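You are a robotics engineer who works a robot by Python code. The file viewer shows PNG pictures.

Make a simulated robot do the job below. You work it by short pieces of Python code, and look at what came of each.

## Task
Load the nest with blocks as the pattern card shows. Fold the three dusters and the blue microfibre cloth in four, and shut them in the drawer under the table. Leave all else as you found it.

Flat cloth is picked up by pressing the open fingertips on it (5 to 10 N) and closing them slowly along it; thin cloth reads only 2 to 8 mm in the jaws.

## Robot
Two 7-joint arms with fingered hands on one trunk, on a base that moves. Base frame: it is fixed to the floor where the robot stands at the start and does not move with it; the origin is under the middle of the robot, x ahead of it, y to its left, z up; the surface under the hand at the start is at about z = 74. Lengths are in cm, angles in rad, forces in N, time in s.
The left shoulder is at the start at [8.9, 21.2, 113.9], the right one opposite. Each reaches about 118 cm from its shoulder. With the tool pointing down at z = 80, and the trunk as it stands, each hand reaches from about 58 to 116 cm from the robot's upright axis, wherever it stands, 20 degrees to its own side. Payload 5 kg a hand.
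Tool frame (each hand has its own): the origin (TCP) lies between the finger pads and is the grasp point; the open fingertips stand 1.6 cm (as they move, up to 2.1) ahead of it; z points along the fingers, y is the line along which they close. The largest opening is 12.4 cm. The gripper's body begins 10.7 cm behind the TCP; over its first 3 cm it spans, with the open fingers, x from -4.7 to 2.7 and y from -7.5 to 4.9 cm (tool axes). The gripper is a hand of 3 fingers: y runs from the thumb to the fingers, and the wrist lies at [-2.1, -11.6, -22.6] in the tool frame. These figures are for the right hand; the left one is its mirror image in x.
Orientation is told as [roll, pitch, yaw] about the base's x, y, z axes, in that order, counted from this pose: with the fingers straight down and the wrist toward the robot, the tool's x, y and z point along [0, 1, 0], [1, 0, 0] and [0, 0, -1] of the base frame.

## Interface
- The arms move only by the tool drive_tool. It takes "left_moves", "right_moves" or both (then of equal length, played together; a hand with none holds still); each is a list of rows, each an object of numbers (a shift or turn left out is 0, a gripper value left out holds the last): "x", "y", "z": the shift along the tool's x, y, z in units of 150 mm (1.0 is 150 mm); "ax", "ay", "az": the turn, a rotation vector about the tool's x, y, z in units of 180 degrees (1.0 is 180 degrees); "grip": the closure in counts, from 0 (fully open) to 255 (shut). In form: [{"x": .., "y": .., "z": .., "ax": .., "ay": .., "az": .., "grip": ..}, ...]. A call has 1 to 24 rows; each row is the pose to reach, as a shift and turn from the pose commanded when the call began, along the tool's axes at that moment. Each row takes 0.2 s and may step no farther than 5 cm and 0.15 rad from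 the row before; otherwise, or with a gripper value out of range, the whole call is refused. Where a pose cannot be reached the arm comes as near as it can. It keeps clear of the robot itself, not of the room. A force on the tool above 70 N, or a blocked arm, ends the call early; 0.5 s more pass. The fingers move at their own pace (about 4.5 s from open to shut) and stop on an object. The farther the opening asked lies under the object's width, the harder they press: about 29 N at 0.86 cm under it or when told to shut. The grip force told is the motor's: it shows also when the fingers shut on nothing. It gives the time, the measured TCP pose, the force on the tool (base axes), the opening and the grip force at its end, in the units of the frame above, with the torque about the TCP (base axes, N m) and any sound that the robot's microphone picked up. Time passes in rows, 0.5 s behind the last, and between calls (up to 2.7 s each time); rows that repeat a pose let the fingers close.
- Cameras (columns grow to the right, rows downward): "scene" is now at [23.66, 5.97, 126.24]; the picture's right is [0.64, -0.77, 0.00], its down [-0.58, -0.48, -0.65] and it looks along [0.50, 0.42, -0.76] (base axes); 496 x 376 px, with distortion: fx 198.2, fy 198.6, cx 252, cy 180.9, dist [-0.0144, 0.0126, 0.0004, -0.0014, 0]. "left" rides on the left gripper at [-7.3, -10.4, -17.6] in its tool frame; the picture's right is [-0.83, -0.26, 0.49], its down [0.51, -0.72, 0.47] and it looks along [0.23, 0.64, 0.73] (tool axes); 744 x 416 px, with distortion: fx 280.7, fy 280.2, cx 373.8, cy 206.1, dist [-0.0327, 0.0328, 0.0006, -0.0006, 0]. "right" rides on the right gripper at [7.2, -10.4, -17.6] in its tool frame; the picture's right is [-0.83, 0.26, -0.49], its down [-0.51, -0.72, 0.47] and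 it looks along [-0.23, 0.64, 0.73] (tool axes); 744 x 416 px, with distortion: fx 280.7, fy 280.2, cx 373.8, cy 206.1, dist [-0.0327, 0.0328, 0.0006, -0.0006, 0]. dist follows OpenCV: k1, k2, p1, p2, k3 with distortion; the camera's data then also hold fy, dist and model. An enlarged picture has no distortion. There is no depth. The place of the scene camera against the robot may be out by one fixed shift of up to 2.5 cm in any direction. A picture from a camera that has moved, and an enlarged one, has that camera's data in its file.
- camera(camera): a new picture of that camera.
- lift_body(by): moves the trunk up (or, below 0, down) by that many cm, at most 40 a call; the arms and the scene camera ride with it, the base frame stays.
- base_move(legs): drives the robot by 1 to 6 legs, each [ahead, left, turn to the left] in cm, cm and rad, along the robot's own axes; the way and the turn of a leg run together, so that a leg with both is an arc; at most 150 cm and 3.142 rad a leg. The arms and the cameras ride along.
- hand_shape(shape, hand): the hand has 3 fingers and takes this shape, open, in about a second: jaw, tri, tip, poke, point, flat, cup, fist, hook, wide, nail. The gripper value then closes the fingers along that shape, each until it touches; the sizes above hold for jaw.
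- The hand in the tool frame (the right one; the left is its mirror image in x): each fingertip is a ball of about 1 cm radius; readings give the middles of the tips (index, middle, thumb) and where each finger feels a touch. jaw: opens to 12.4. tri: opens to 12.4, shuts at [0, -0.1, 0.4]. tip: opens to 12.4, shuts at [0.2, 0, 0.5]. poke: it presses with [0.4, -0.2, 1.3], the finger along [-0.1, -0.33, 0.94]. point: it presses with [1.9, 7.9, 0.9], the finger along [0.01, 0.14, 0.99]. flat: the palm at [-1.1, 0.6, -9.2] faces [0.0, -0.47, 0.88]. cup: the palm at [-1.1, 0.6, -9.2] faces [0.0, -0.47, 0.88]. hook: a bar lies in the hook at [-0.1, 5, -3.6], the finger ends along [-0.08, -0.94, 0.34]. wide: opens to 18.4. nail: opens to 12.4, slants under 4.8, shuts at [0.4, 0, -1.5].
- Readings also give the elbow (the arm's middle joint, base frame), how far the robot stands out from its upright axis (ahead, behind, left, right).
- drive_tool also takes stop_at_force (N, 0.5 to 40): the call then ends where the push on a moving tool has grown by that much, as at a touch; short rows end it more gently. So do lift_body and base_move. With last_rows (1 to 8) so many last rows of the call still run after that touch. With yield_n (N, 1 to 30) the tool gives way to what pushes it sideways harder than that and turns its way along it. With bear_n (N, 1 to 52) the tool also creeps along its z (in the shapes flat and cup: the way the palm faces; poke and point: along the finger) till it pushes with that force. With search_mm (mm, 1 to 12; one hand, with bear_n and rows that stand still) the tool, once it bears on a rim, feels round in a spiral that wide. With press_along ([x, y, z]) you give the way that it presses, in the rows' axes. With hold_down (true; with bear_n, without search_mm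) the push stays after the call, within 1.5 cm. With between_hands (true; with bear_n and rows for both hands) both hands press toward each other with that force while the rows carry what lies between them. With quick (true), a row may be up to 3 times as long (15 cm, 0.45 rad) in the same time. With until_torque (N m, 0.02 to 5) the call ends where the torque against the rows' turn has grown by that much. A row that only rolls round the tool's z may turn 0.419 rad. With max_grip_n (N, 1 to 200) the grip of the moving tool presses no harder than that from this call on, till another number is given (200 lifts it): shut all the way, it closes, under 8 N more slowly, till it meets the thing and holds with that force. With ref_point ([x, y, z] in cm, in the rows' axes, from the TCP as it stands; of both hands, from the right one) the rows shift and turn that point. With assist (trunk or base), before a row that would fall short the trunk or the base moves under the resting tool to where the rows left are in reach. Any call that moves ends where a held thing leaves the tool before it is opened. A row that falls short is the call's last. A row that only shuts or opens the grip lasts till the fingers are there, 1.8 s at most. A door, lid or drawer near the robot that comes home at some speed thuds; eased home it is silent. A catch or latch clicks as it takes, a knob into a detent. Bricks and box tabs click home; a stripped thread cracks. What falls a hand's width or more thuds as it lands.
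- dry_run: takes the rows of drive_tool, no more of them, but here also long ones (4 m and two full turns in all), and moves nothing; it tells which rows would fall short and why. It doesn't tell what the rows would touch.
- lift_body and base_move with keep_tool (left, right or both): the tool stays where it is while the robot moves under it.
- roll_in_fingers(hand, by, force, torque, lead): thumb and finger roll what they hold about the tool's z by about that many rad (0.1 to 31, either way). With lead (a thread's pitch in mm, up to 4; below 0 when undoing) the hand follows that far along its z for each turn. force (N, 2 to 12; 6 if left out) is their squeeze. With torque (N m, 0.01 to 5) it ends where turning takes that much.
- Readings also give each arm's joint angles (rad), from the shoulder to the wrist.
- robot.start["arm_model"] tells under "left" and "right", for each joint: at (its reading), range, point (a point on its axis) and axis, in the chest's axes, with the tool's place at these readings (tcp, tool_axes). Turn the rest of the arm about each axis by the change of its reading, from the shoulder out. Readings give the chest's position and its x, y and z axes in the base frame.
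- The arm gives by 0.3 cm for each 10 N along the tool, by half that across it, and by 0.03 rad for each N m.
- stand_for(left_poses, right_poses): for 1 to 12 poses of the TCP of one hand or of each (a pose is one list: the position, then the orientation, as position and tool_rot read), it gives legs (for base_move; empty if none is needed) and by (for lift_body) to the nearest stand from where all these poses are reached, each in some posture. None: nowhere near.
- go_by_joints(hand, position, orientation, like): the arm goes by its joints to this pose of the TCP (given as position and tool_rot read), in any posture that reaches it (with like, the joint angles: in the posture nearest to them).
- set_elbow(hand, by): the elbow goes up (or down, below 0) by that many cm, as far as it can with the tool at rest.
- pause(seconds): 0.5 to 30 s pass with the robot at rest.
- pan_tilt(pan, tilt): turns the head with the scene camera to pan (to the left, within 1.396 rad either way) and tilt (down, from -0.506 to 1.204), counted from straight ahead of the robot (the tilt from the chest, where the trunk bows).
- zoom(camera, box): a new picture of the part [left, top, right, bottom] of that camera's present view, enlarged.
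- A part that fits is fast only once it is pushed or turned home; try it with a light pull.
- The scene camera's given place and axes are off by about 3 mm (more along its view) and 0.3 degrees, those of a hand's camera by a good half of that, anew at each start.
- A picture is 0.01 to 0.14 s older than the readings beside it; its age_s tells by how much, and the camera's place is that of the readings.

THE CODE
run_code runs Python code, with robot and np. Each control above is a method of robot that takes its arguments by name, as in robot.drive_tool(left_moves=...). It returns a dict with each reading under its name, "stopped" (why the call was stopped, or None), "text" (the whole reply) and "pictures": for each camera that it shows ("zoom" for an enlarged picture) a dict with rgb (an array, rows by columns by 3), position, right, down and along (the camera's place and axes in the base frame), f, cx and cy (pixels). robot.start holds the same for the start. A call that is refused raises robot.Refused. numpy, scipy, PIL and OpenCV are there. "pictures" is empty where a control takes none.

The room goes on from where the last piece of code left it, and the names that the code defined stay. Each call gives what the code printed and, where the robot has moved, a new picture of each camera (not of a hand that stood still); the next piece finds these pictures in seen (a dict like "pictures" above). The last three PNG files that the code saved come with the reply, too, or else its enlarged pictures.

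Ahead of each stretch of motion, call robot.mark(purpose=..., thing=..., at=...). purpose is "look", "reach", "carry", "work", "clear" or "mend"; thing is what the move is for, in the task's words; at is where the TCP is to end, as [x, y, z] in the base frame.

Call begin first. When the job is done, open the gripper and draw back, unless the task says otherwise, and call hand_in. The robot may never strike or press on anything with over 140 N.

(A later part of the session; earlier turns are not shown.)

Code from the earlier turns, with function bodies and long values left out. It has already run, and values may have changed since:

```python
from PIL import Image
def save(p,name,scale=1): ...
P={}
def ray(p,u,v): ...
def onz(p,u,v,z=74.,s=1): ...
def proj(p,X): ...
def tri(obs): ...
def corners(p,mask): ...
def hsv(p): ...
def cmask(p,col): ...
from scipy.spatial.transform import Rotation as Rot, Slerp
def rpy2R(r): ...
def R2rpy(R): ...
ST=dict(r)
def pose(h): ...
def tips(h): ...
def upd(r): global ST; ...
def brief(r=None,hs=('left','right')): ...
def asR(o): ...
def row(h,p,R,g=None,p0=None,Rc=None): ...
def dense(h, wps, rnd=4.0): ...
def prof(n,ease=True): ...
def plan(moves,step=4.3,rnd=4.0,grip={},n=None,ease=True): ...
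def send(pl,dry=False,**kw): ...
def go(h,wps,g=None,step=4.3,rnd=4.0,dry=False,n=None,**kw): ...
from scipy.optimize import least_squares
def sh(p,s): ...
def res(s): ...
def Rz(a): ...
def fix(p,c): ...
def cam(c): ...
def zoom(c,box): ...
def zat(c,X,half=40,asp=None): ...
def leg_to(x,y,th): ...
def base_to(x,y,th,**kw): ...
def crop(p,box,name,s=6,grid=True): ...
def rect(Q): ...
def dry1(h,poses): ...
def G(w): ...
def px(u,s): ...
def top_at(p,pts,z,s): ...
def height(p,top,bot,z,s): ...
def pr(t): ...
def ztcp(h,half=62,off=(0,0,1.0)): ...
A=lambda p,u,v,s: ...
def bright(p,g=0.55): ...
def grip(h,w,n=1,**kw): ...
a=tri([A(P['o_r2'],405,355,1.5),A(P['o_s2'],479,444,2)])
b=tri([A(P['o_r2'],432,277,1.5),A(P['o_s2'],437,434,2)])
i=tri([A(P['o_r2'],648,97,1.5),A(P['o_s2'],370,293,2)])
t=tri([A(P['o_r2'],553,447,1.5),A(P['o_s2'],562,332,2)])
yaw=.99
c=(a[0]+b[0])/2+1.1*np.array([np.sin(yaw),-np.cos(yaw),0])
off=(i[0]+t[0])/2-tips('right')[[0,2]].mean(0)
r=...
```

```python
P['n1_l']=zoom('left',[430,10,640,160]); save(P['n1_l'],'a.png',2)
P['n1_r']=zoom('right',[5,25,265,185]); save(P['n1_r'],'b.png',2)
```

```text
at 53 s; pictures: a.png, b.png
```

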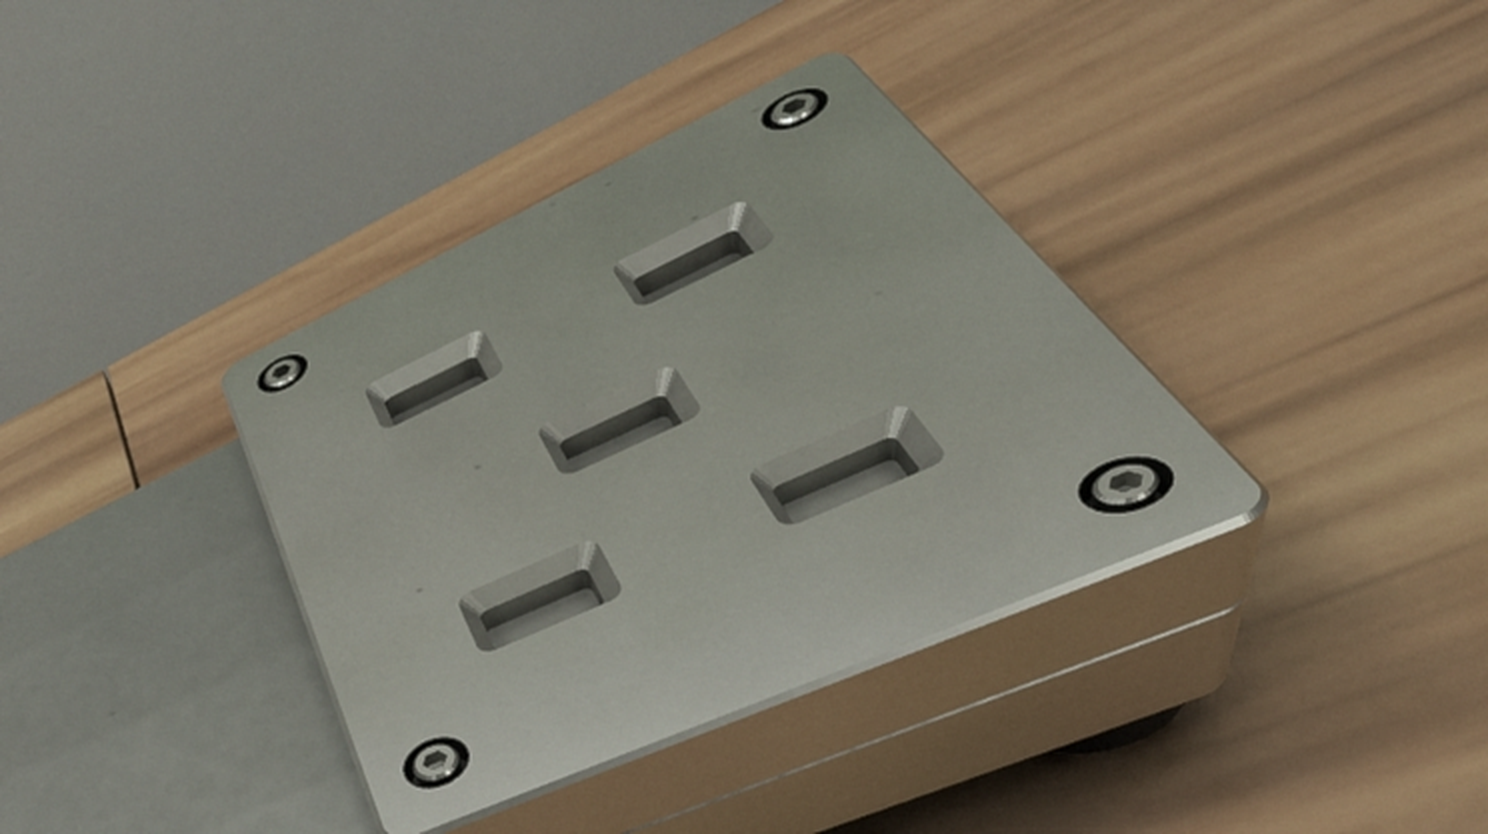

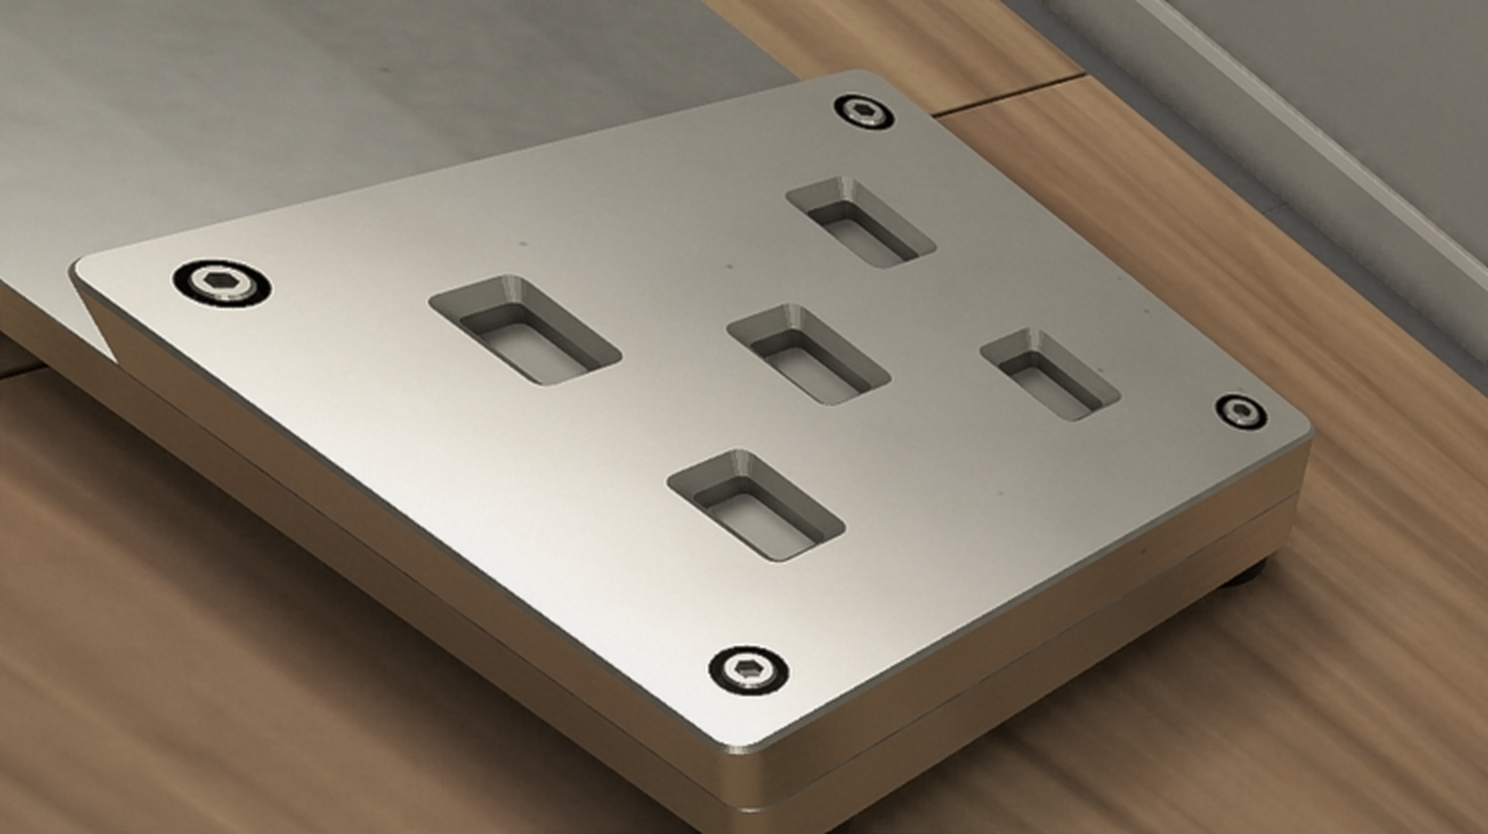

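```python
P['hg']=ztcp('left',62,(0,0,1.5)); save(bright(P['hg'],.7),'a.png',1.5)
P['ho']=ztcp('right',62,(0,0,1.5)); save(bright(P['ho'],.7),'b.png',1.5)
PL,PR=pose('left'),pose('right')
P['hg_s']=zat('scene',PL[0]-[0,0,1.5],22); P['ho_s']=zat('scene',PR[0]-[0,0,1.5],22)
Image.fromarray(np.hstack([bright(P['hg_s'],.7)['rgb'],bright(P['ho_s'],.7)['rgb']])).save('c.png'); print(P['hg_s']['rgb'].shape,P['hg_s']['f'])
```

```text
(375, 496, 3) 2226.1
at 53 s; pictures: a.png, b.png, c.png
```

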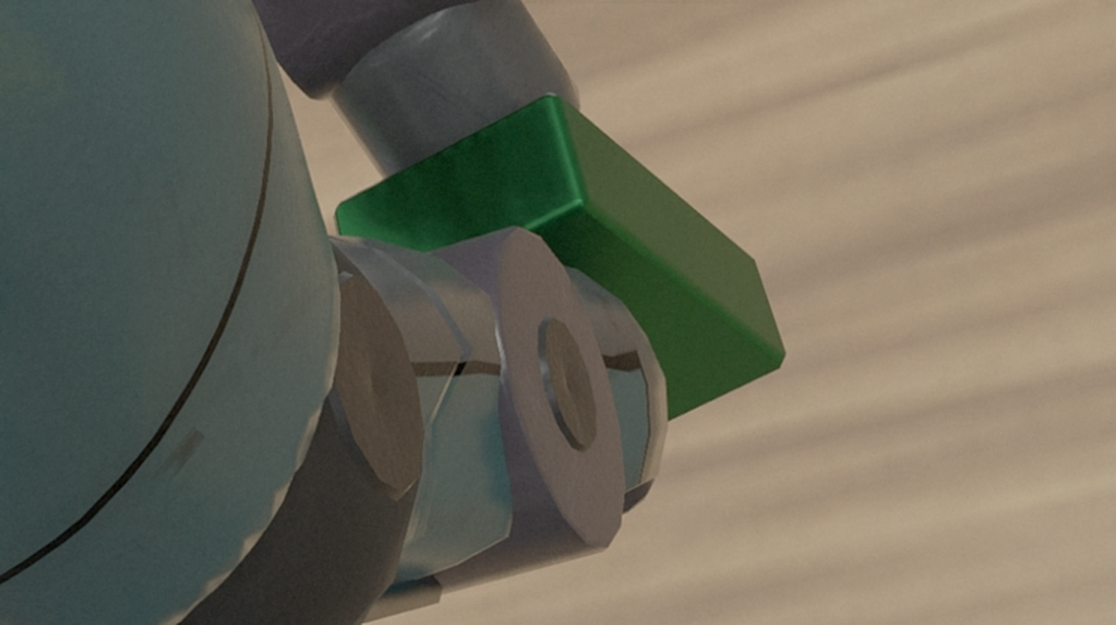

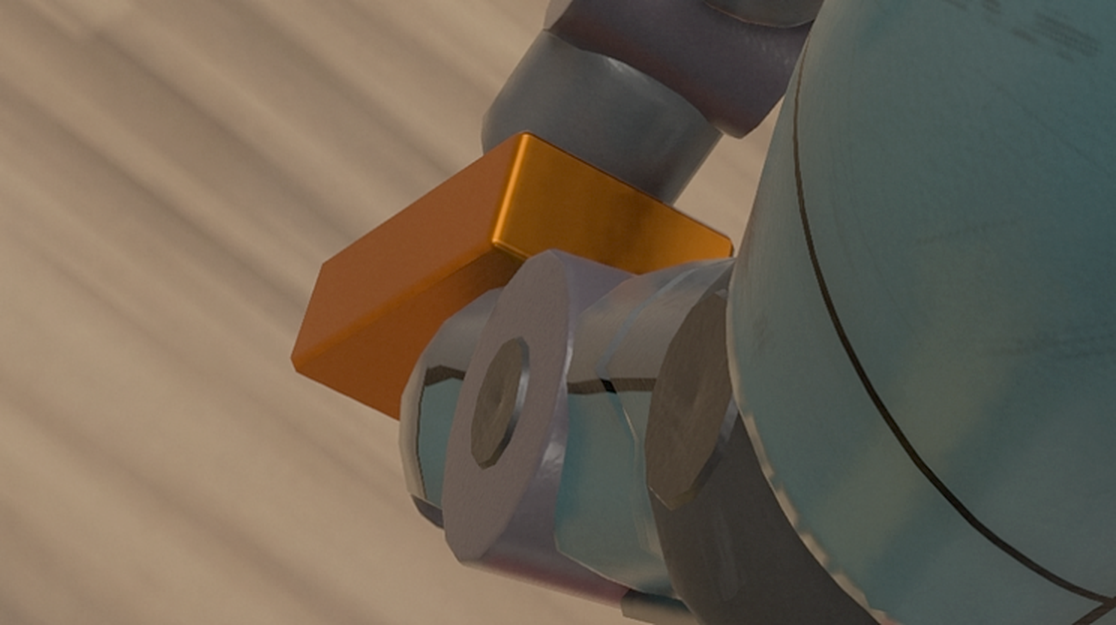

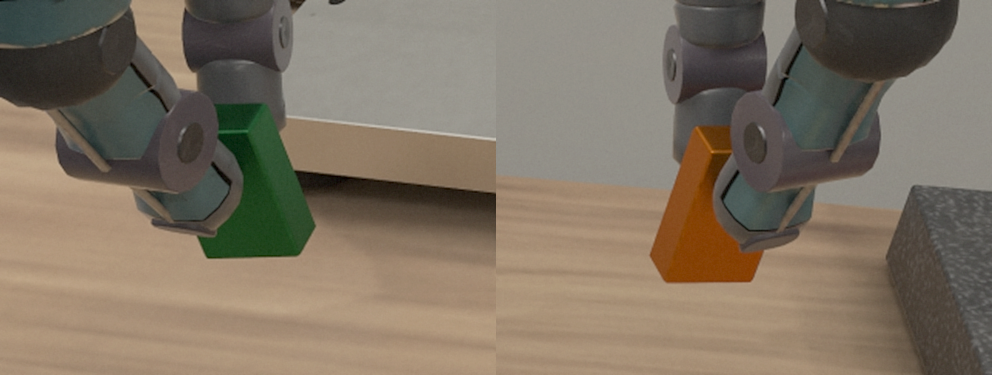

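```python
DIM=np.array([2.22,1.11,4.0])
def fitblock(h,obs,ps=None,prior=True):
    # obs: list of (pic, scale, is_scene, {(sx,sy,sz):(u,v)}); block frame = tool-like, origin at bottom centre; sz 0 bottom, 1 top
    p,R=ps or pose(h)
    def f(q):
        Rb=R@Rot.from_rotvec(q[3:6]).as_matrix(); c=p+R@q[:3]; o=[]
        for pic,s,sc,d in obs:
            pp=sh(pic,q[6:9]) if sc else pic
            for k,uv in d.items():
                X=c+Rb@np.array([k[0]*DIM[0]/2,k[1]*DIM[1]/2,-k[2]*q[9]])
                dist=np.linalg.norm(X-pp['position'])
                o+=list((proj(pp,X)[0]-[px(uv[0],s),px(uv[1],s)])*dist/pic['f']/(0.04 if sc else 0.02))
        o+=list(q[6:9]/0.5)+[(q[9]-4)/.1]
        # contact prior: block mid-plane passes between the tips
        T=np.array(ST[h+'_fingertips'])[[0,2]].mean(0); Rl=Rot.from_rotvec(q[3:6]).as_matrix()
        o+=[(Rl[:,1]@(T-q[:3]))/0.15]
        return o
    s=least_squares(f,np.r_[0,0,3.6,0,0,0,0,0,0,4.]); return s.x,np.sqrt(np.mean(np.square(s.fun)))
qg=fitblock('left',[(P['hg'],1.5,0,{(-1,1,1):(556,92),(-1,-1,1):(584,203),(1,1,1):(332,208),(-1,1,0):(755,260),(-1,-1,0):(788,363)}),
  (P['hg_s'],1,1,{(-1,1,1):(266,103),(-1,-1,1):(247,133),(-1,1,0):(316,227),(-1,-1,0):(298,256),(1,-1,0):(206,258)})])
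qo=fitblock('right',[(P['ho'],1.5,0,{(1,1,1):(525,128),(1,-1,1):(494,244),(-1,1,1):(734,240),(1,1,0):(322,265),(1,-1,0):(289,367)}),
  (P['ho_s'],1,1,{(1,1,1):(695-496,127),(1,-1,1):(709-496,152),(1,1,0):(649-496,256),(1,-1,0):(664-496,282),(1,-1,0):(664-496,282),(-1,-1,0):(754-496,282)})])
np.set_printoptions(precision=3)
print(qg,qo,sep='\n')
# nest: screw ring centres (farL, farR, nearL, nearR)
NL=[(282,373),(795,108),(436,762),(1126,484)]; NR=[(864,112),(1241,412),(222,283),(749,670)]; NSs=[(379,216),(746,249),(230,501),(658,546)]
S=[tri([A(P['n1_l'],*a,2),A(P['n1_r'],*b,2),A(P['n1_s'],*c,2)]) for a,b,c in zip(NL,NR,NSs)]
for s in S: print(s)
for nm,pic,pts in [('l',P['n1_l'],NL),('r',P['n1_r'],NR),('s',P['n1_s'],NSs)]:
    Q=top_at(pic,pts,81.2,2); print(nm,pr(rect([Q[2],Q[3],Q[1],Q[0]])))
SL=dict(green=[(383,430),(505,373),(483,327),(364,392)],red=[(637,308),(777,241),(743,197),(611,266)],white=[(563,477),(703,412),(673,363),(537,431)],orange=[(483,655),(625,592),(596,537),(456,601)],blue=[(784,528),(948,458),(906,401),(747,475)])
SR=dict(green=[(783,193),(881,272),(941,251),(847,172)],red=[(976,350),(1072,425),(1126,399),(1033,322)],white=[(722,326),(828,410),(896,381),(794,299)],orange=[(424,300),(539,389),(627,359),(513,270)],blue=[(663,481),(776,566),(850,528),(740,444)])
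for k in SL: print(k,pr(rect(top_at(P['n1_l'],SL[k],81.2,2))),pr(rect(top_at(P['n1_r'],SR[k],81.2,2))))
```

```text
(array([-0.291, -0.103,  3.106,  0.049, -0.002,  0.04 ,  0.096, -0.455,  0.18 ,  3.868]), np.float64(0.5388377912145497))
(array([ 0.406,  0.005,  3.799, -0.001,  0.045, -0.053,  0.148, -0.011, -0.05 ,  3.862]), np.float64(0.784570539591983))
(array([114.616,  -5.612,  81.351]), [0.27753559802735156, 0.12862687905965808, 0.26230034362102184])
(array([115.262, -18.745,  81.409]), [0.23978703071250568, 0.09322009944239651, 0.28610340383307165])
(array([99.303, -6.325, 81.088]), [0.25764840001621536, 0.1264869174440994, 0.2699837804767013])
(array([ 99.993, -19.541,  81.14 ]), [0.21520159876542863, 0.11027239844401052, 0.2954978918263324])
l [107.739 -12.696  81.2  ] L15.81 W13.31 yaw-1.523
r [107.352 -12.656  81.2  ] L15.48 W13.08 yaw-1.508
s [107.046 -12.415  81.2  ] L15.54 W13.18 yaw-1.520
green [112.107  -9.162  81.2  ] L3.17 W1.97 yaw0.067 [111.688  -9.153  81.2  ] L3.18 W1.93 yaw0.029
red [112.409 -15.518  81.2  ] L3.17 W2.06 yaw0.058 [111.966 -15.406  81.2  ] L3.18 W1.99 yaw0.045
white [107.731 -12.538  81.2  ] L3.17 W1.97 yaw0.074 [107.392 -12.53   81.2  ] L3.17 W1.99 yaw0.038
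orange [103.214  -9.589  81.2  ] L3.18 W1.99 yaw0.074 [102.908  -9.673  81.2  ] L3.10 W2.00 yaw0.042
blue [103.487 -15.955  81.2  ] L3.17 W2.00 yaw0.070 [103.266 -15.945  81.2  ] L3.09 W2.00 yaw0.056
at 53 s; pictures: none, as the robot has not moved
```

```python
NY=0.055
def toolfor(q,c,yaw=NY,k=(1,.5,1)):
    Rt=rpy2R([0,0,yaw])@Rot.from_rotvec(np.array(q[3:6])*k).as_matrix().T
    return np.array(c)-Rt@np.array(q[:3]),Rt
robot.mark(purpose='carry',thing='green block',at=[111.8,-9.0,83.8])
p,R=toolfor(qg[0],[111.75,-9.0,83.1]); print(p,R2rpy(R))
r=go('left',[(p+[-3,1,4],R),(p,R)],step=3.6,rnd=2); brief(hs=['left'])
P['i_l']=ztcp('left',75,(0,0,3.5)); save(bright(P['i_l'],.75),'a.png',1.5)
P['i_s']=zat('scene',[111.7,-9.5,82.5],22); save(bright(P['i_s'],.75),'b.png',2)
```

```text
[111.674  -8.715  86.207] [ 0.    -0.049  0.095]
left p [111.67, -8.65, 86.19] rot [0.003, -0.046, 0.098] F [0.0, -0.1, 0.1] w 0.74 gf 12.4 elb [61.0, 11.89, 96.4]
  > left_touch: [[-0.34, 0.55, 0.47], -, [-0.04, -0.6, 0.39]]
  > right_touch: [[0.37, 0.41, 0.59], -, [0.19, -0.81, 0.31]]
  > left joints allow a turn about the tool's z of: [2.094, -2.618]
t 55.4 base [23.98, -41.12, 0.207] chest [31.05, -39.69, 114.89]
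at 55 s; pictures: scene, left, a.png, b.png
```

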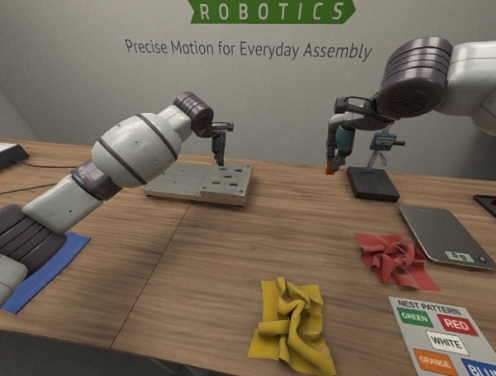

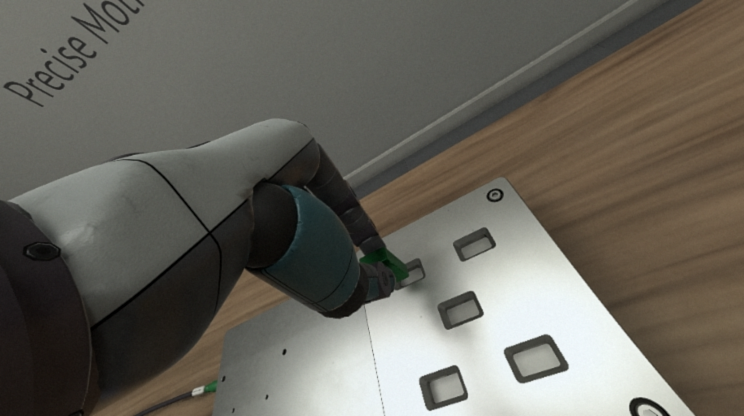

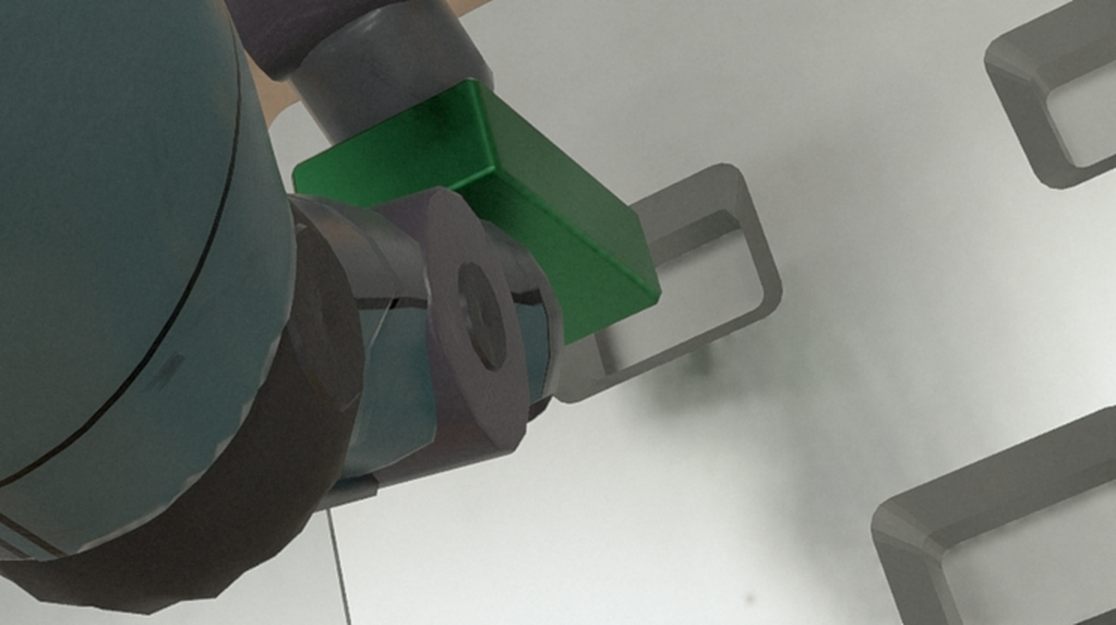

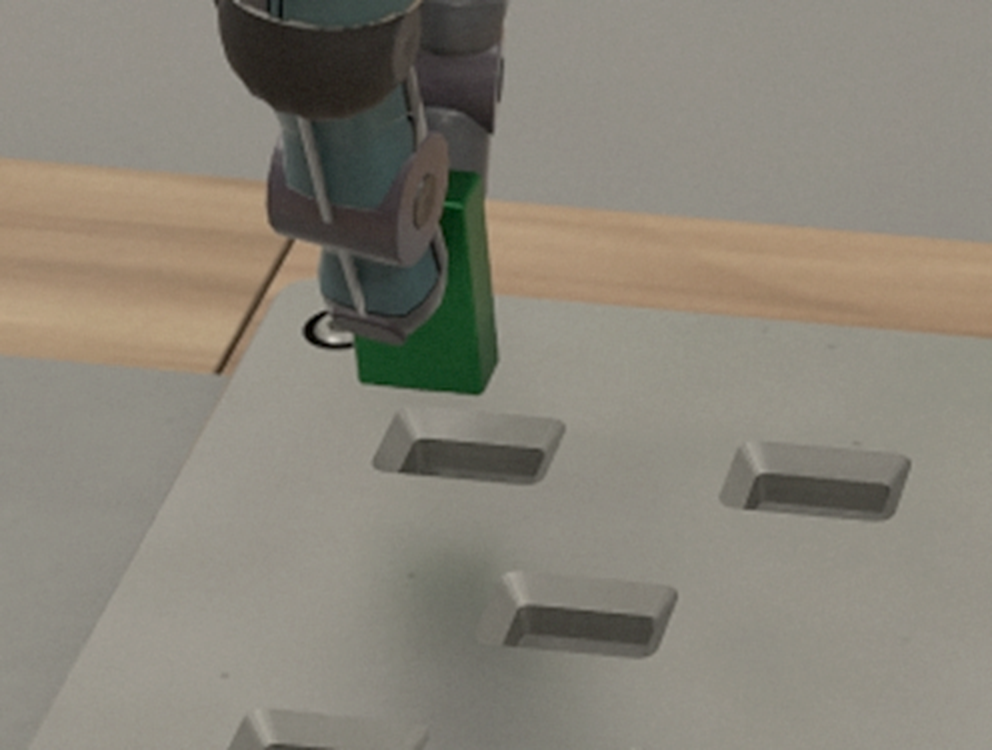

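```python
def align(hp,sp,blk,slot,side):
    # blk/slot: near and far corners on the camera's side: [(hand uv, scene uv)]*2 ; side=-1 right end, +1 left end
    B=[tri([A(hp,*a,1.5),A(sp,*b,2)]) for a,b in blk]; S=[tri([A(hp,*a,1.5),A(sp,*b,2)]) for a,b in slot]
    for x in B+S: print(x[0],round(x[1][0],2))
    ey=np.array([-np.sin(NY),np.cos(NY),0])
    cb=(B[0][0]+B[1][0])/2-side*ey*1.10; cs=(S[0][0]+S[1][0])/2-side*ey*1.57
    print('block',cb,'slot',cs,'slot-block',cs-cb); return cs-cb
d=align(P['i_l'],P['i_s'],[((664,300),(484,395)),((638,214),(499,361))],[((788,308),(539,486)),((737,157),(569,420))],-1)
def yawof(p,a,b,z,s):
    a,b=top_at(p,[a,b],z,s); return (np.arctan2(b[1]-a[1],b[0]-a[0])+np.pi)%np.pi-np.pi/2
print('yaw block',yawof(P['i_l'],(565,345),(660,302),83,1.5),yawof(P['i_l'],(300,163),(470,79),87,1.5),yawof(P['i_s'],(359,382),(482,394),83,2),'slot',yawof(P['i_l'],(580,400),(770,317),81.2,1.5),yawof(P['i_s'],(378,472),(533,485),81.2,2))
bt=tri([A(P['i_l'],496,168,1.5),A(P['i_s'],465,207,2)]);bb=tri([A(P['i_l'],664,300,1.5),A(P['i_s'],484,395,2)]);print(bt[0]-bb[0])
bt=tri([A(P['i_l'],475,75,1.5),A(P['i_s'],480,172,2)]);bb=tri([A(P['i_l'],638,214,1.5),A(P['i_s'],499,361,2)]);print(bt[0]-bb[0])
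```

```text
[111.676  -9.462  82.106] 0.25
[112.857  -9.372  82.027] 0.27
[111.941 -10.257  80.075] 0.29
[114.124 -10.155  80.011] 0.31
block [112.206  -8.319  82.066] slot [112.946  -8.638  80.043] slot-block [ 0.74  -0.319 -2.023]
yaw block 0.03813333987290046 0.03156579069077137 0.0396496444372576 slot 0.032928276599830886 0.06577418413059144
[0.265 0.117 3.711]
[0.259 0.099 3.758]
at 55 s; pictures: none, as the robot has not moved
```

```python
P['i_r']=zat('right',[111.7,-9.3,83.5],55); save(bright(P['i_r'],.75),'a.png',1.5)
```

```text
at 55 s; pictures: a.png
```

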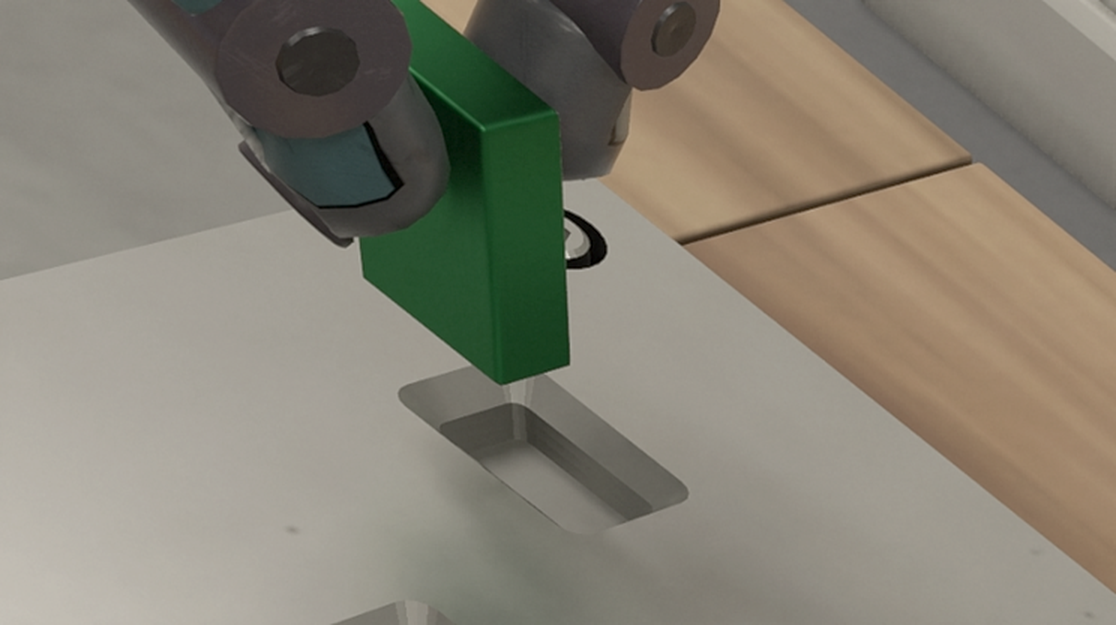

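```python
SLOT=dict(green=(4.42,3.15),red=(4.42,-3.15),white=(0,0),orange=(-4.42,3.15),blue=(-4.42,-3.15))
NC=np.array([107.3,-12.5,81.3]); BH=3.87
def slotc(k): return NC+Rz(NY)@np.r_[SLOT[k],0]
def bundle(k,views,z0=2.0):
    # views: (pic,scale,{block (sl,sf,top):(uv)},{(slot,sl,sf):uv}); sl=+1 left, sf=+1 far
    Rn=Rz(NY); c0=slotc(k)
    def f(q):
        Rb=Rn@Rot.from_rotvec(q[3:6]).as_matrix(); c=c0+Rn@q[:3]; o=[]
        for i,(pic,s,bd,sd) in enumerate(views):
            t=q[6+3*i:9+3*i]; pp=sh(pic,t)
            pts=[(c+Rb@np.array([a[1]*DIM[1]/2,a[0]*DIM[0]/2,a[2]*BH]),uv) for a,uv in bd.items()]
            pts+=[(slotc(a[0])+Rn@np.array([a[2]*.99,a[1]*1.57,0]),uv) for a,uv in sd.items()]
            for X,uv in pts:
                o+=list((proj(pp,X)[0]-[px(uv[0],s),px(uv[1],s)])*np.linalg.norm(X-pp['position'])/pic['f']/0.03)
            o+=list(t/0.5)
        o+=list(q[3:6]/0.08)
        return o
    s=least_squares(f,np.r_[0,0,z0,0,0,0,np.zeros(3*len(views))])
    cov=np.linalg.inv(s.jac.T@s.jac); print('block off (nest axes)',s.x[:3],'rot',s.x[3:6],'sd',np.sqrt(np.diag(cov))[:6],'\ncam',s.x[6:],'rms',np.sqrt(np.mean(np.square(s.fun))).round(2))
    return s.x
q=bundle('green',[
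 (P['i_l'],1.5,{(-1,-1,0):(664,300),(-1,1,0):(638,214),(-1,-1,1):(496,168),(-1,1,1):(475,75),(1,1,1):(290,167)},{('green',-1,-1):(788,308),('green',-1,1):(737,157),('green',1,-1):(556,410),('white',1,1):(863,511),('red',1,1):(978,48),('red',1,-1):(1046,196)}),
 (P['i_s'],2,{(-1,-1,0):(484,395),(-1,1,0):(499,361),(1,-1,0):(358,382),(-1,-1,1):(465,207),(-1,1,1):(480,172)},{('green',-1,-1):(539,486),('green',-1,1):(569,420),('green',1,-1):(368,472),('green',1,1):(402,407),('red',-1,-1):(893,522),('red',-1,1):(914,454),('red',1,-1):(715,506),('red',1,1):(743,440)}),
 (P['i_r'],1.5,{(-1,-1,0):(501,386),(-1,1,0):(571,365),(1,-1,0):(363,276),(-1,-1,1):(485,130),(-1,1,1):(559,111)},{('green',-1,-1):(573,540),('green',-1,1):(697,497),('green',1,-1):(389,391)})])
```

```text
block off (nest axes) [-0.744  0.311  2.079] rot [ 0.01  -0.002 -0.001] sd [0.026 0.021 0.028 0.004 0.005 0.008] 
cam [-0.781  0.19  -0.005  0.026 -0.229  0.234 -0.407 -0.334  0.51 ] rms 0.95
at 55 s; pictures: none, as the robot has not moved
```

```python
def insert(h,q,depth=1.5,F=5):
    p,R=pose(h); Rn=Rz(NY)
    dR=Rn@Rot.from_rotvec(q[3:6]).as_matrix().T@Rn.T
    b=p+R@np.array([0,0,3.5])
    R2=dR@R; b2=b-Rn@np.array([q[0],q[1],0]); p2=b2-R2@np.array([0,0,3.5])
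    z0=p2[2]-q[2]  # TCP height when the block's bottom is level with the plate
    rows=[(np.r_[p2[:2],z0+max(0.7,q[2]*.5)],R2,None),(np.r_[p2[:2],z0+0.45],R2,None)]
    for d in np.arange(-0.1,depth+.01,0.27): rows.append((np.r_[p2[:2],z0-d],R2,None))
    r=send({h:rows},stop_at_force=F); brief(hs=[h]); print('depth below plate',z0-r[h+'_position'][2]); return z0
z0=insert('left',q)
P['i_r2']=zat('right',[111.7,-9.3,82.5],55); save(bright(P['i_r2'],.75),'a.png',1.5)
```

```text
left p [112.48, -8.83, 83.04] rot [-0.005, -0.049, 0.098] F [0.0, 0.2, 2.5] w 0.78 gf 12.0 elb [60.91, 11.09, 94.89]
  > left_touch: [[-0.32, 0.63, 0.54], -, [-0.08, -0.63, 0.44]]
  > right_touch: [[0.45, 0.41, 0.66], -, [0.15, -0.8, 0.23]]
  > left joints allow a turn about the tool's z of: [2.094, -2.443]
t 57.7 base [23.98, -41.12, 0.207] chest [31.03, -39.69, 114.89]
depth below plate 1.0717345514074452
at 58 s; pictures: scene, left, a.png
```

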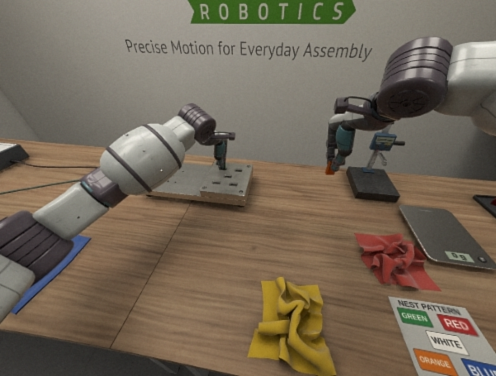

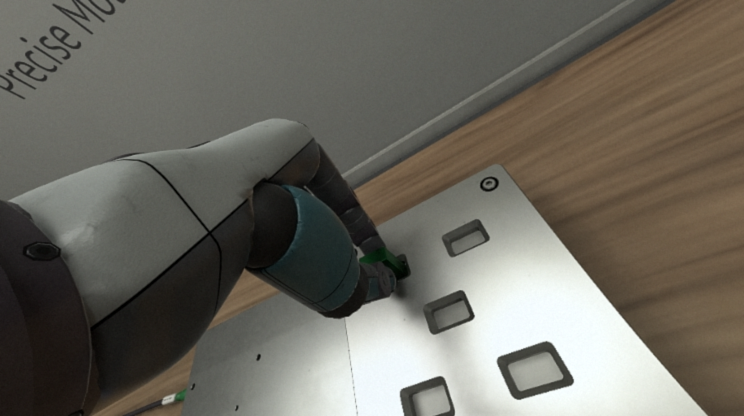

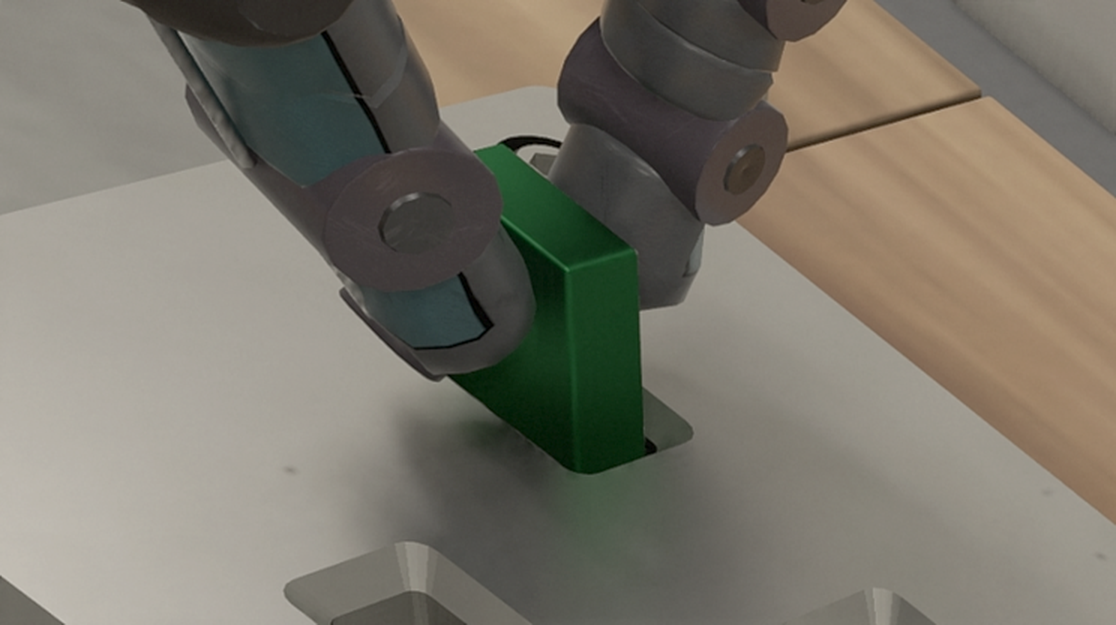

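```python
pp=sh(P['i_r'],q[12:15]); Rn=Rz(NY)
X=slotc('green')+Rn@np.array([.53,1.11,0])
for d in (0,.3,.4,.5,.8,1.0,1.1,1.2): print(d,proj(pp,X-[0,0,d])*1.5)
pp=sh(P['i_r2'],q[12:15]); X=slotc('green')+Rn@np.array([-.55,-1.11,0])
for d in (2.6,2.7,2.8,2.9,3): print(d,proj(pp,X+[0,0,d])*1.5)
```

```text
0 [[512.581 384.023]]
0.3 [[513.872 401.363]]
0.4 [[514.299 407.102]]
0.5 [[514.725 412.821]]
0.8 [[515.993 429.854]]
1.0 [[516.831 441.109]]
1.1 [[517.248 446.706]]
1.2 [[517.663 452.284]]
2.6 [[569.202 291.251]]
2.7 [[568.84  284.898]]
2.8 [[568.476 278.521]]
2.9 [[568.111 272.119]]
3 [[567.745 265.692]]
at 58 s; pictures: none, as the robot has not moved
```

```python
robot.mark(purpose='clear',thing='green block',at=[86,10,93])
r=grip('left',2.8,1); print(r['left_width'])
pL,RL=pose('left')
p,R=toolfor(qo[0],slotc('orange')+[0,0,1.7],k=(1,.3,1)); print(p,R2rpy(R))
robot.mark(purpose='carry',thing='orange block',at=list(p-[0,0,2.7]))
pl=plan({'left':[(pL+[0,0,7],None),([86,10,93],[0,0,.1])],'right':[([99,-36,96],R),(p+[0,-3,4.5],R),(p,R)]},step=3.6,rnd=2.5)
r=send(pl); brief()
P['j_r']=ztcp('right',75,(0,0,3.5)); save(bright(P['j_r'],.75),'a.png',1.5)
P['j_s']=zat('scene',slotc('orange')+[0,0,1.5],22); save(bright(P['j_s'],.75),'b.png',2)
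P['j_l']=zat('left',slotc('orange')+[0,0,1.5],55); save(bright(P['j_l'],.75),'c.png',1.5)
```

```text
2.85
[102.712  -9.953  86.804] [-0.013  0.001  0.002]
left p [86.08, 10.03, 92.97] rot [-0.004, 0.001, 0.099] F [0.2, -0.4, 0.2] w 2.89 gf 0.0 elb [35.02, 27.89, 104.19]
right p [102.75, -9.89, 86.75] rot [-0.016, -0.002, -0.002] F [0.5, 0.3, -0.2] w 0.43 gf 11.7 elb [84.31, -54.4, 119.1]
  > right_touch: [[0.39, 0.43, 0.65], -, [0.14, -0.75, 0.29]]
  > left joints allow a turn about the tool's z of: [3.491, -2.443]
  > right joints allow a turn about the tool's z of: [1.92, -2.793]
t 62.4 base [23.98, -41.12, 0.207] chest [31.01, -39.68, 114.97]
at 62 s; pictures: scene, right, left, a.png, b.png, c.png
```

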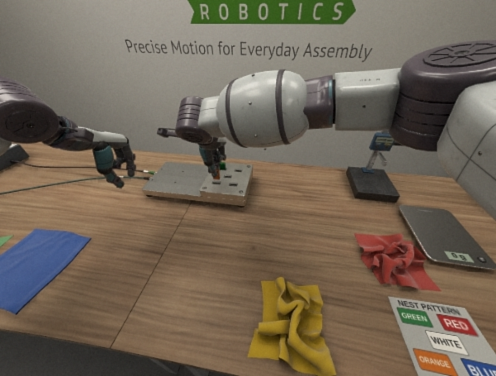

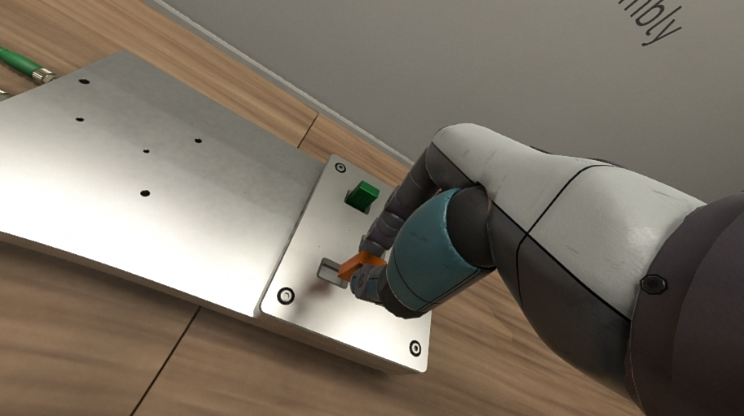

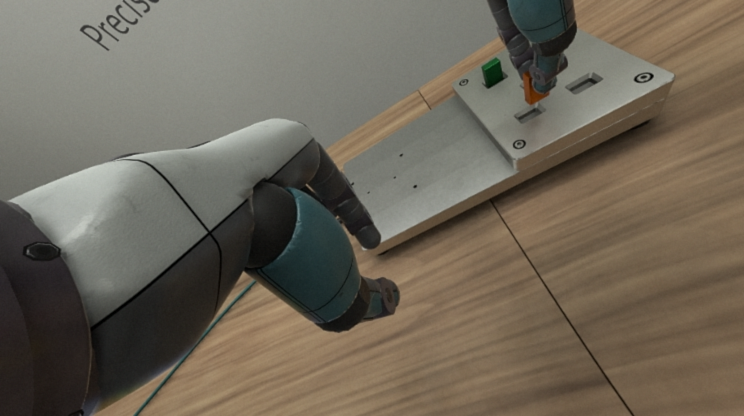

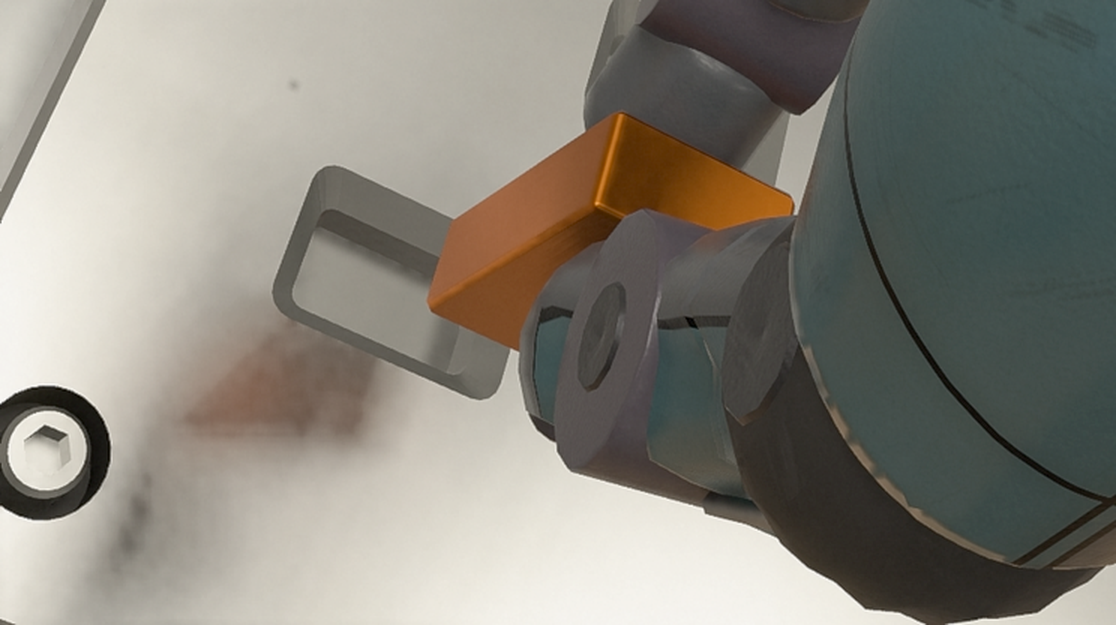

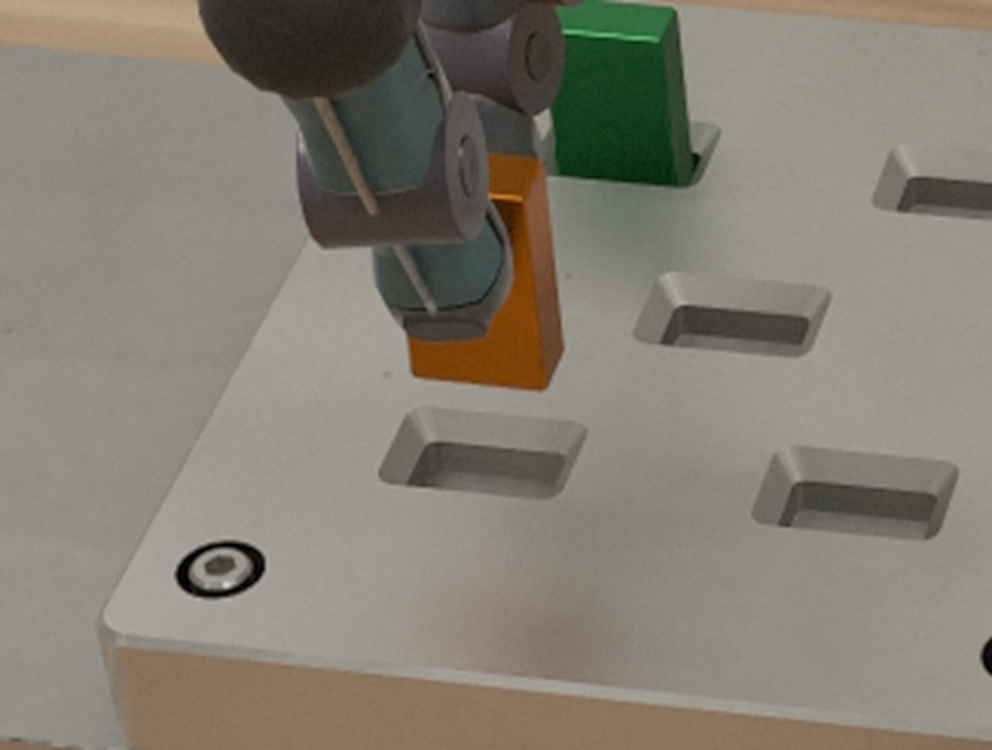

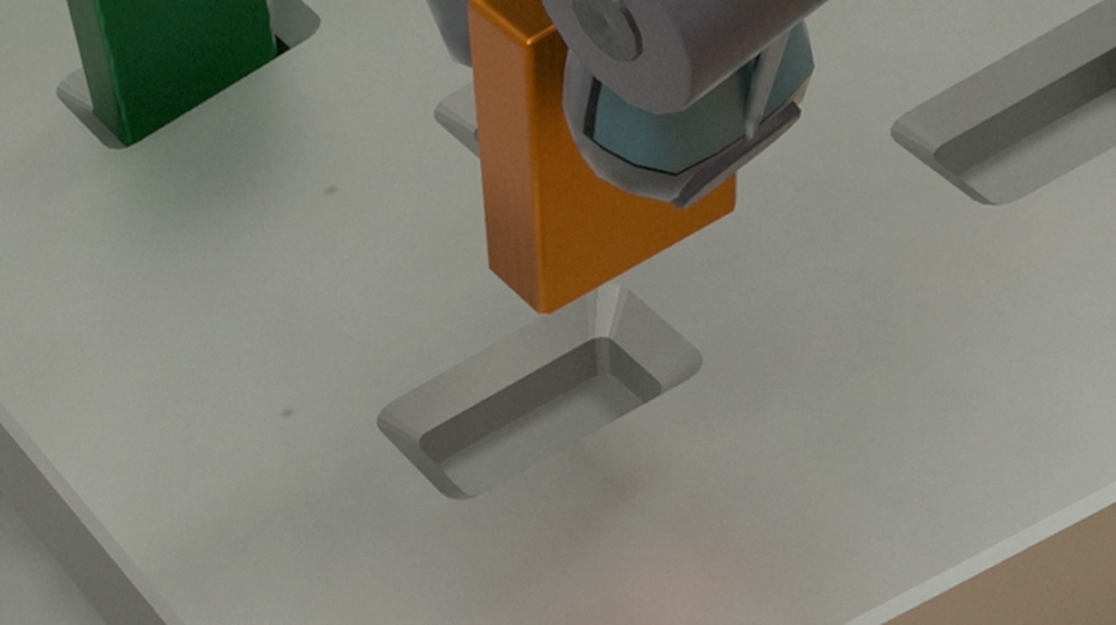

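```python
BH=3.92
q=bundle('orange',[
 (P['j_r'],1.5,{(1,1,1):(620,110),(1,-1,1):(595,206),(-1,1,1):(797,200),(1,1,0):(452,219),(1,-1,0):(426,306)},{('orange',1,1):(322,158),('orange',1,-1):(265,305),('orange',-1,-1):(494,407)}),
 (P['j_s'],2,{(-1,-1,0):(546,390),(-1,1,0):(565,352),(1,-1,0):(411,376),(-1,-1,1):(525,199),(-1,1,1):(544,157)},{('orange',-1,-1):(555,499),('orange',-1,1):(591,423),('orange',1,-1):(374,484),('orange',1,1):(411,406),('white',-1,-1):(805,357),('white',-1,1):(835,287),('white',1,-1):(630,342),('white',1,1):(662,270)}),
 (P['j_l'],1.5,{(1,-1,0):(543,317),(1,1,0):(489,267),(-1,-1,0):(736,211),(1,-1,1):(529,44)},{('orange',1,-1):(458,506),('orange',1,1):(370,417),('orange',-1,-1):(711,364),('blue',1,1):(883,129),('blue',1,-1):(992,213)})])
if np.hypot(q[0],q[1])<1 and np.abs(q[3:6]).max()<.08:
    z0=insert('right',q,depth=1.55)
    P['j_l2']=zat('left',slotc('orange')+[0,0,1.5],55); save(bright(P['j_l2'],.75),'a.png',1.5)
    X=slotc('orange')+Rz(NY)@np.array([-.55,1.11,2.92]); print(proj(sh(P['j_l2'],q[12:15]),X)*1.5)
```

```text
block off (nest axes) [-0.744 -0.595  2.547] rot [ 0.023 -0.031  0.013] sd [0.023 0.013 0.024 0.004 0.005 0.008] 
cam [-0.738 -0.698  0.716 -0.127 -0.331  0.315 -0.189 -0.221 -0.201] rms 1.08
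STOPPED: stopped in row 9 (right hand): the force on the tool changed by as much as was asked; the commanded pose now lies on the row's line, as far along as the tool got
right p [103.52, -9.15, 83.09] rot [-0.035, 0.026, -0.009] F [0.7, 0.1, 0.4] w 0.43 gf 12.2 elb [84.3, -52.51, 116.88]
  > right_touch: [[0.38, 0.36, 0.54], -, [0.19, -0.76, 0.34]]
  > right joints allow a turn about the tool's z of: [1.571, -2.618]
  > stopped in row 9 (right hand): the force on the tool changed by as much as was asked; the commanded pose now lies on the row's line, as far along as the tool got
t 65.5 base [23.98, -41.12, 0.207] chest [31.02, -39.71, 114.84]
depth below plate 1.1087761620054408
[[451.635 287.069]]
at 66 s; pictures: scene, right, a.png
```

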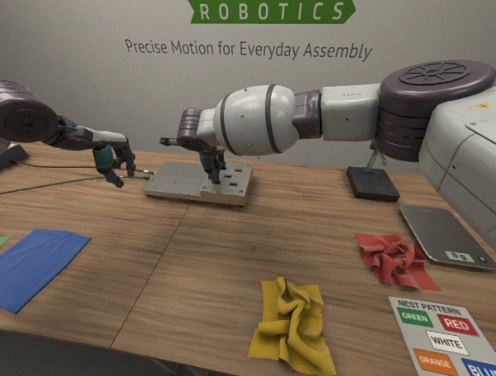

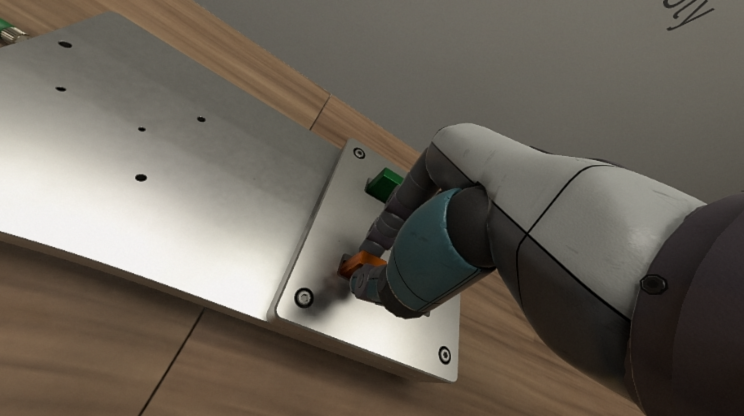

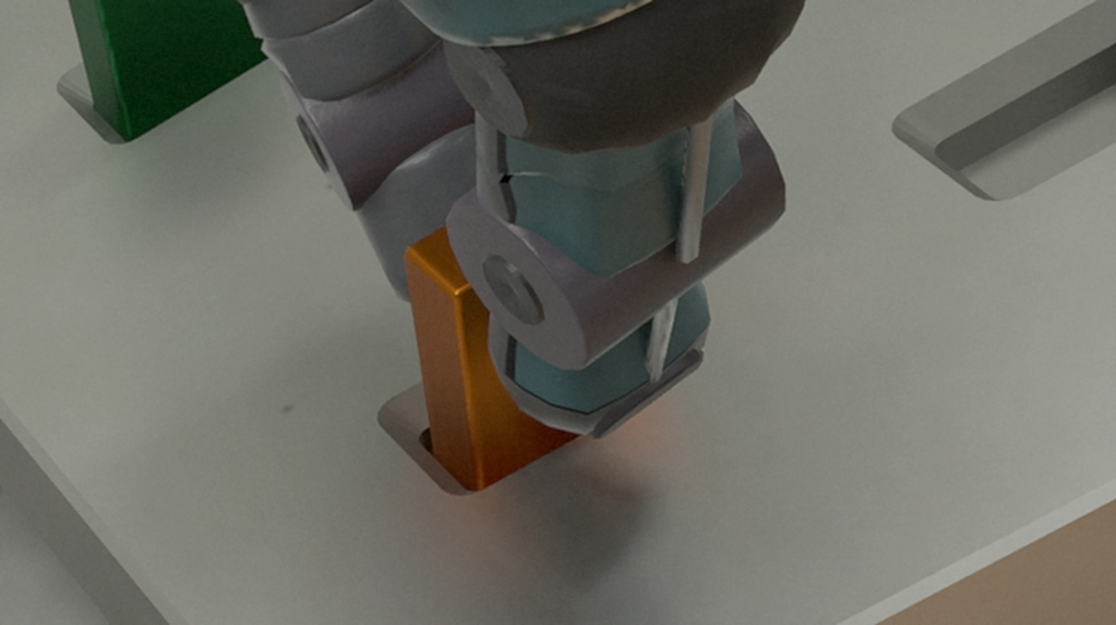

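```python
robot.mark(purpose='clear',thing='orange block',at=[98,-46,98])
r=grip('right',2.7,1); print(r['right_width'])
p,R=pose('right')
r=go('right',[(p+[0,0,8],None),([98,-46,98],[0,0,.4])],step=4,rnd=3); brief(hs=['right'])
P['chk']=zat('scene',NC+[0,0,1],35); save(P['chk'],'a.png',2)
if r['right_elbow'][2]>110:
    robot.mark(purpose='reach',thing='red block',at=[119.6,-111.5,78.1])
    r=base_to(28.4,-96.1,-.22); brief()
    P['t2_l']=zat('left',[119.5,-112,77],55); save(bright(P['t2_l'],.8),'b.png',1.5)
    P['t2_s']=zat('scene',[118,-119,77],40); save(bright(P['t2_s'],.8),'c.png',2)
```

```text
2.77
right p [97.91, -45.92, 98.13] rot [-0.004, 0.004, 0.398] F [0.4, 0.3, -0.2] w 2.77 gf 0.0 elb [70.8, -93.13, 121.99]
  > right joints allow a turn about the tool's z of: [2.443, -3.665]
t 70.2 base [23.98, -41.12, 0.207] chest [31.05, -39.69, 114.83]
left p [105.99, -74.89, 92.92] rot [-0.003, 0.003, -0.331] F [0.2, -0.3, 0.0] w 2.89 gf 0.1 elb [67.1, -37.39, 104.11]
right p [93.34, -130.69, 98.18] rot [-0.004, 0.002, -0.033] F [0.4, -0.1, -0.1] w 2.77 gf 0.3 elb [49.01, -162.21, 122.01]
t 75.7 base [28.18, -95.52, -0.23] chest [35.2, -97.01, 114.85]
at 76 s; pictures: scene, right, left, a.png, b.png, c.png
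```

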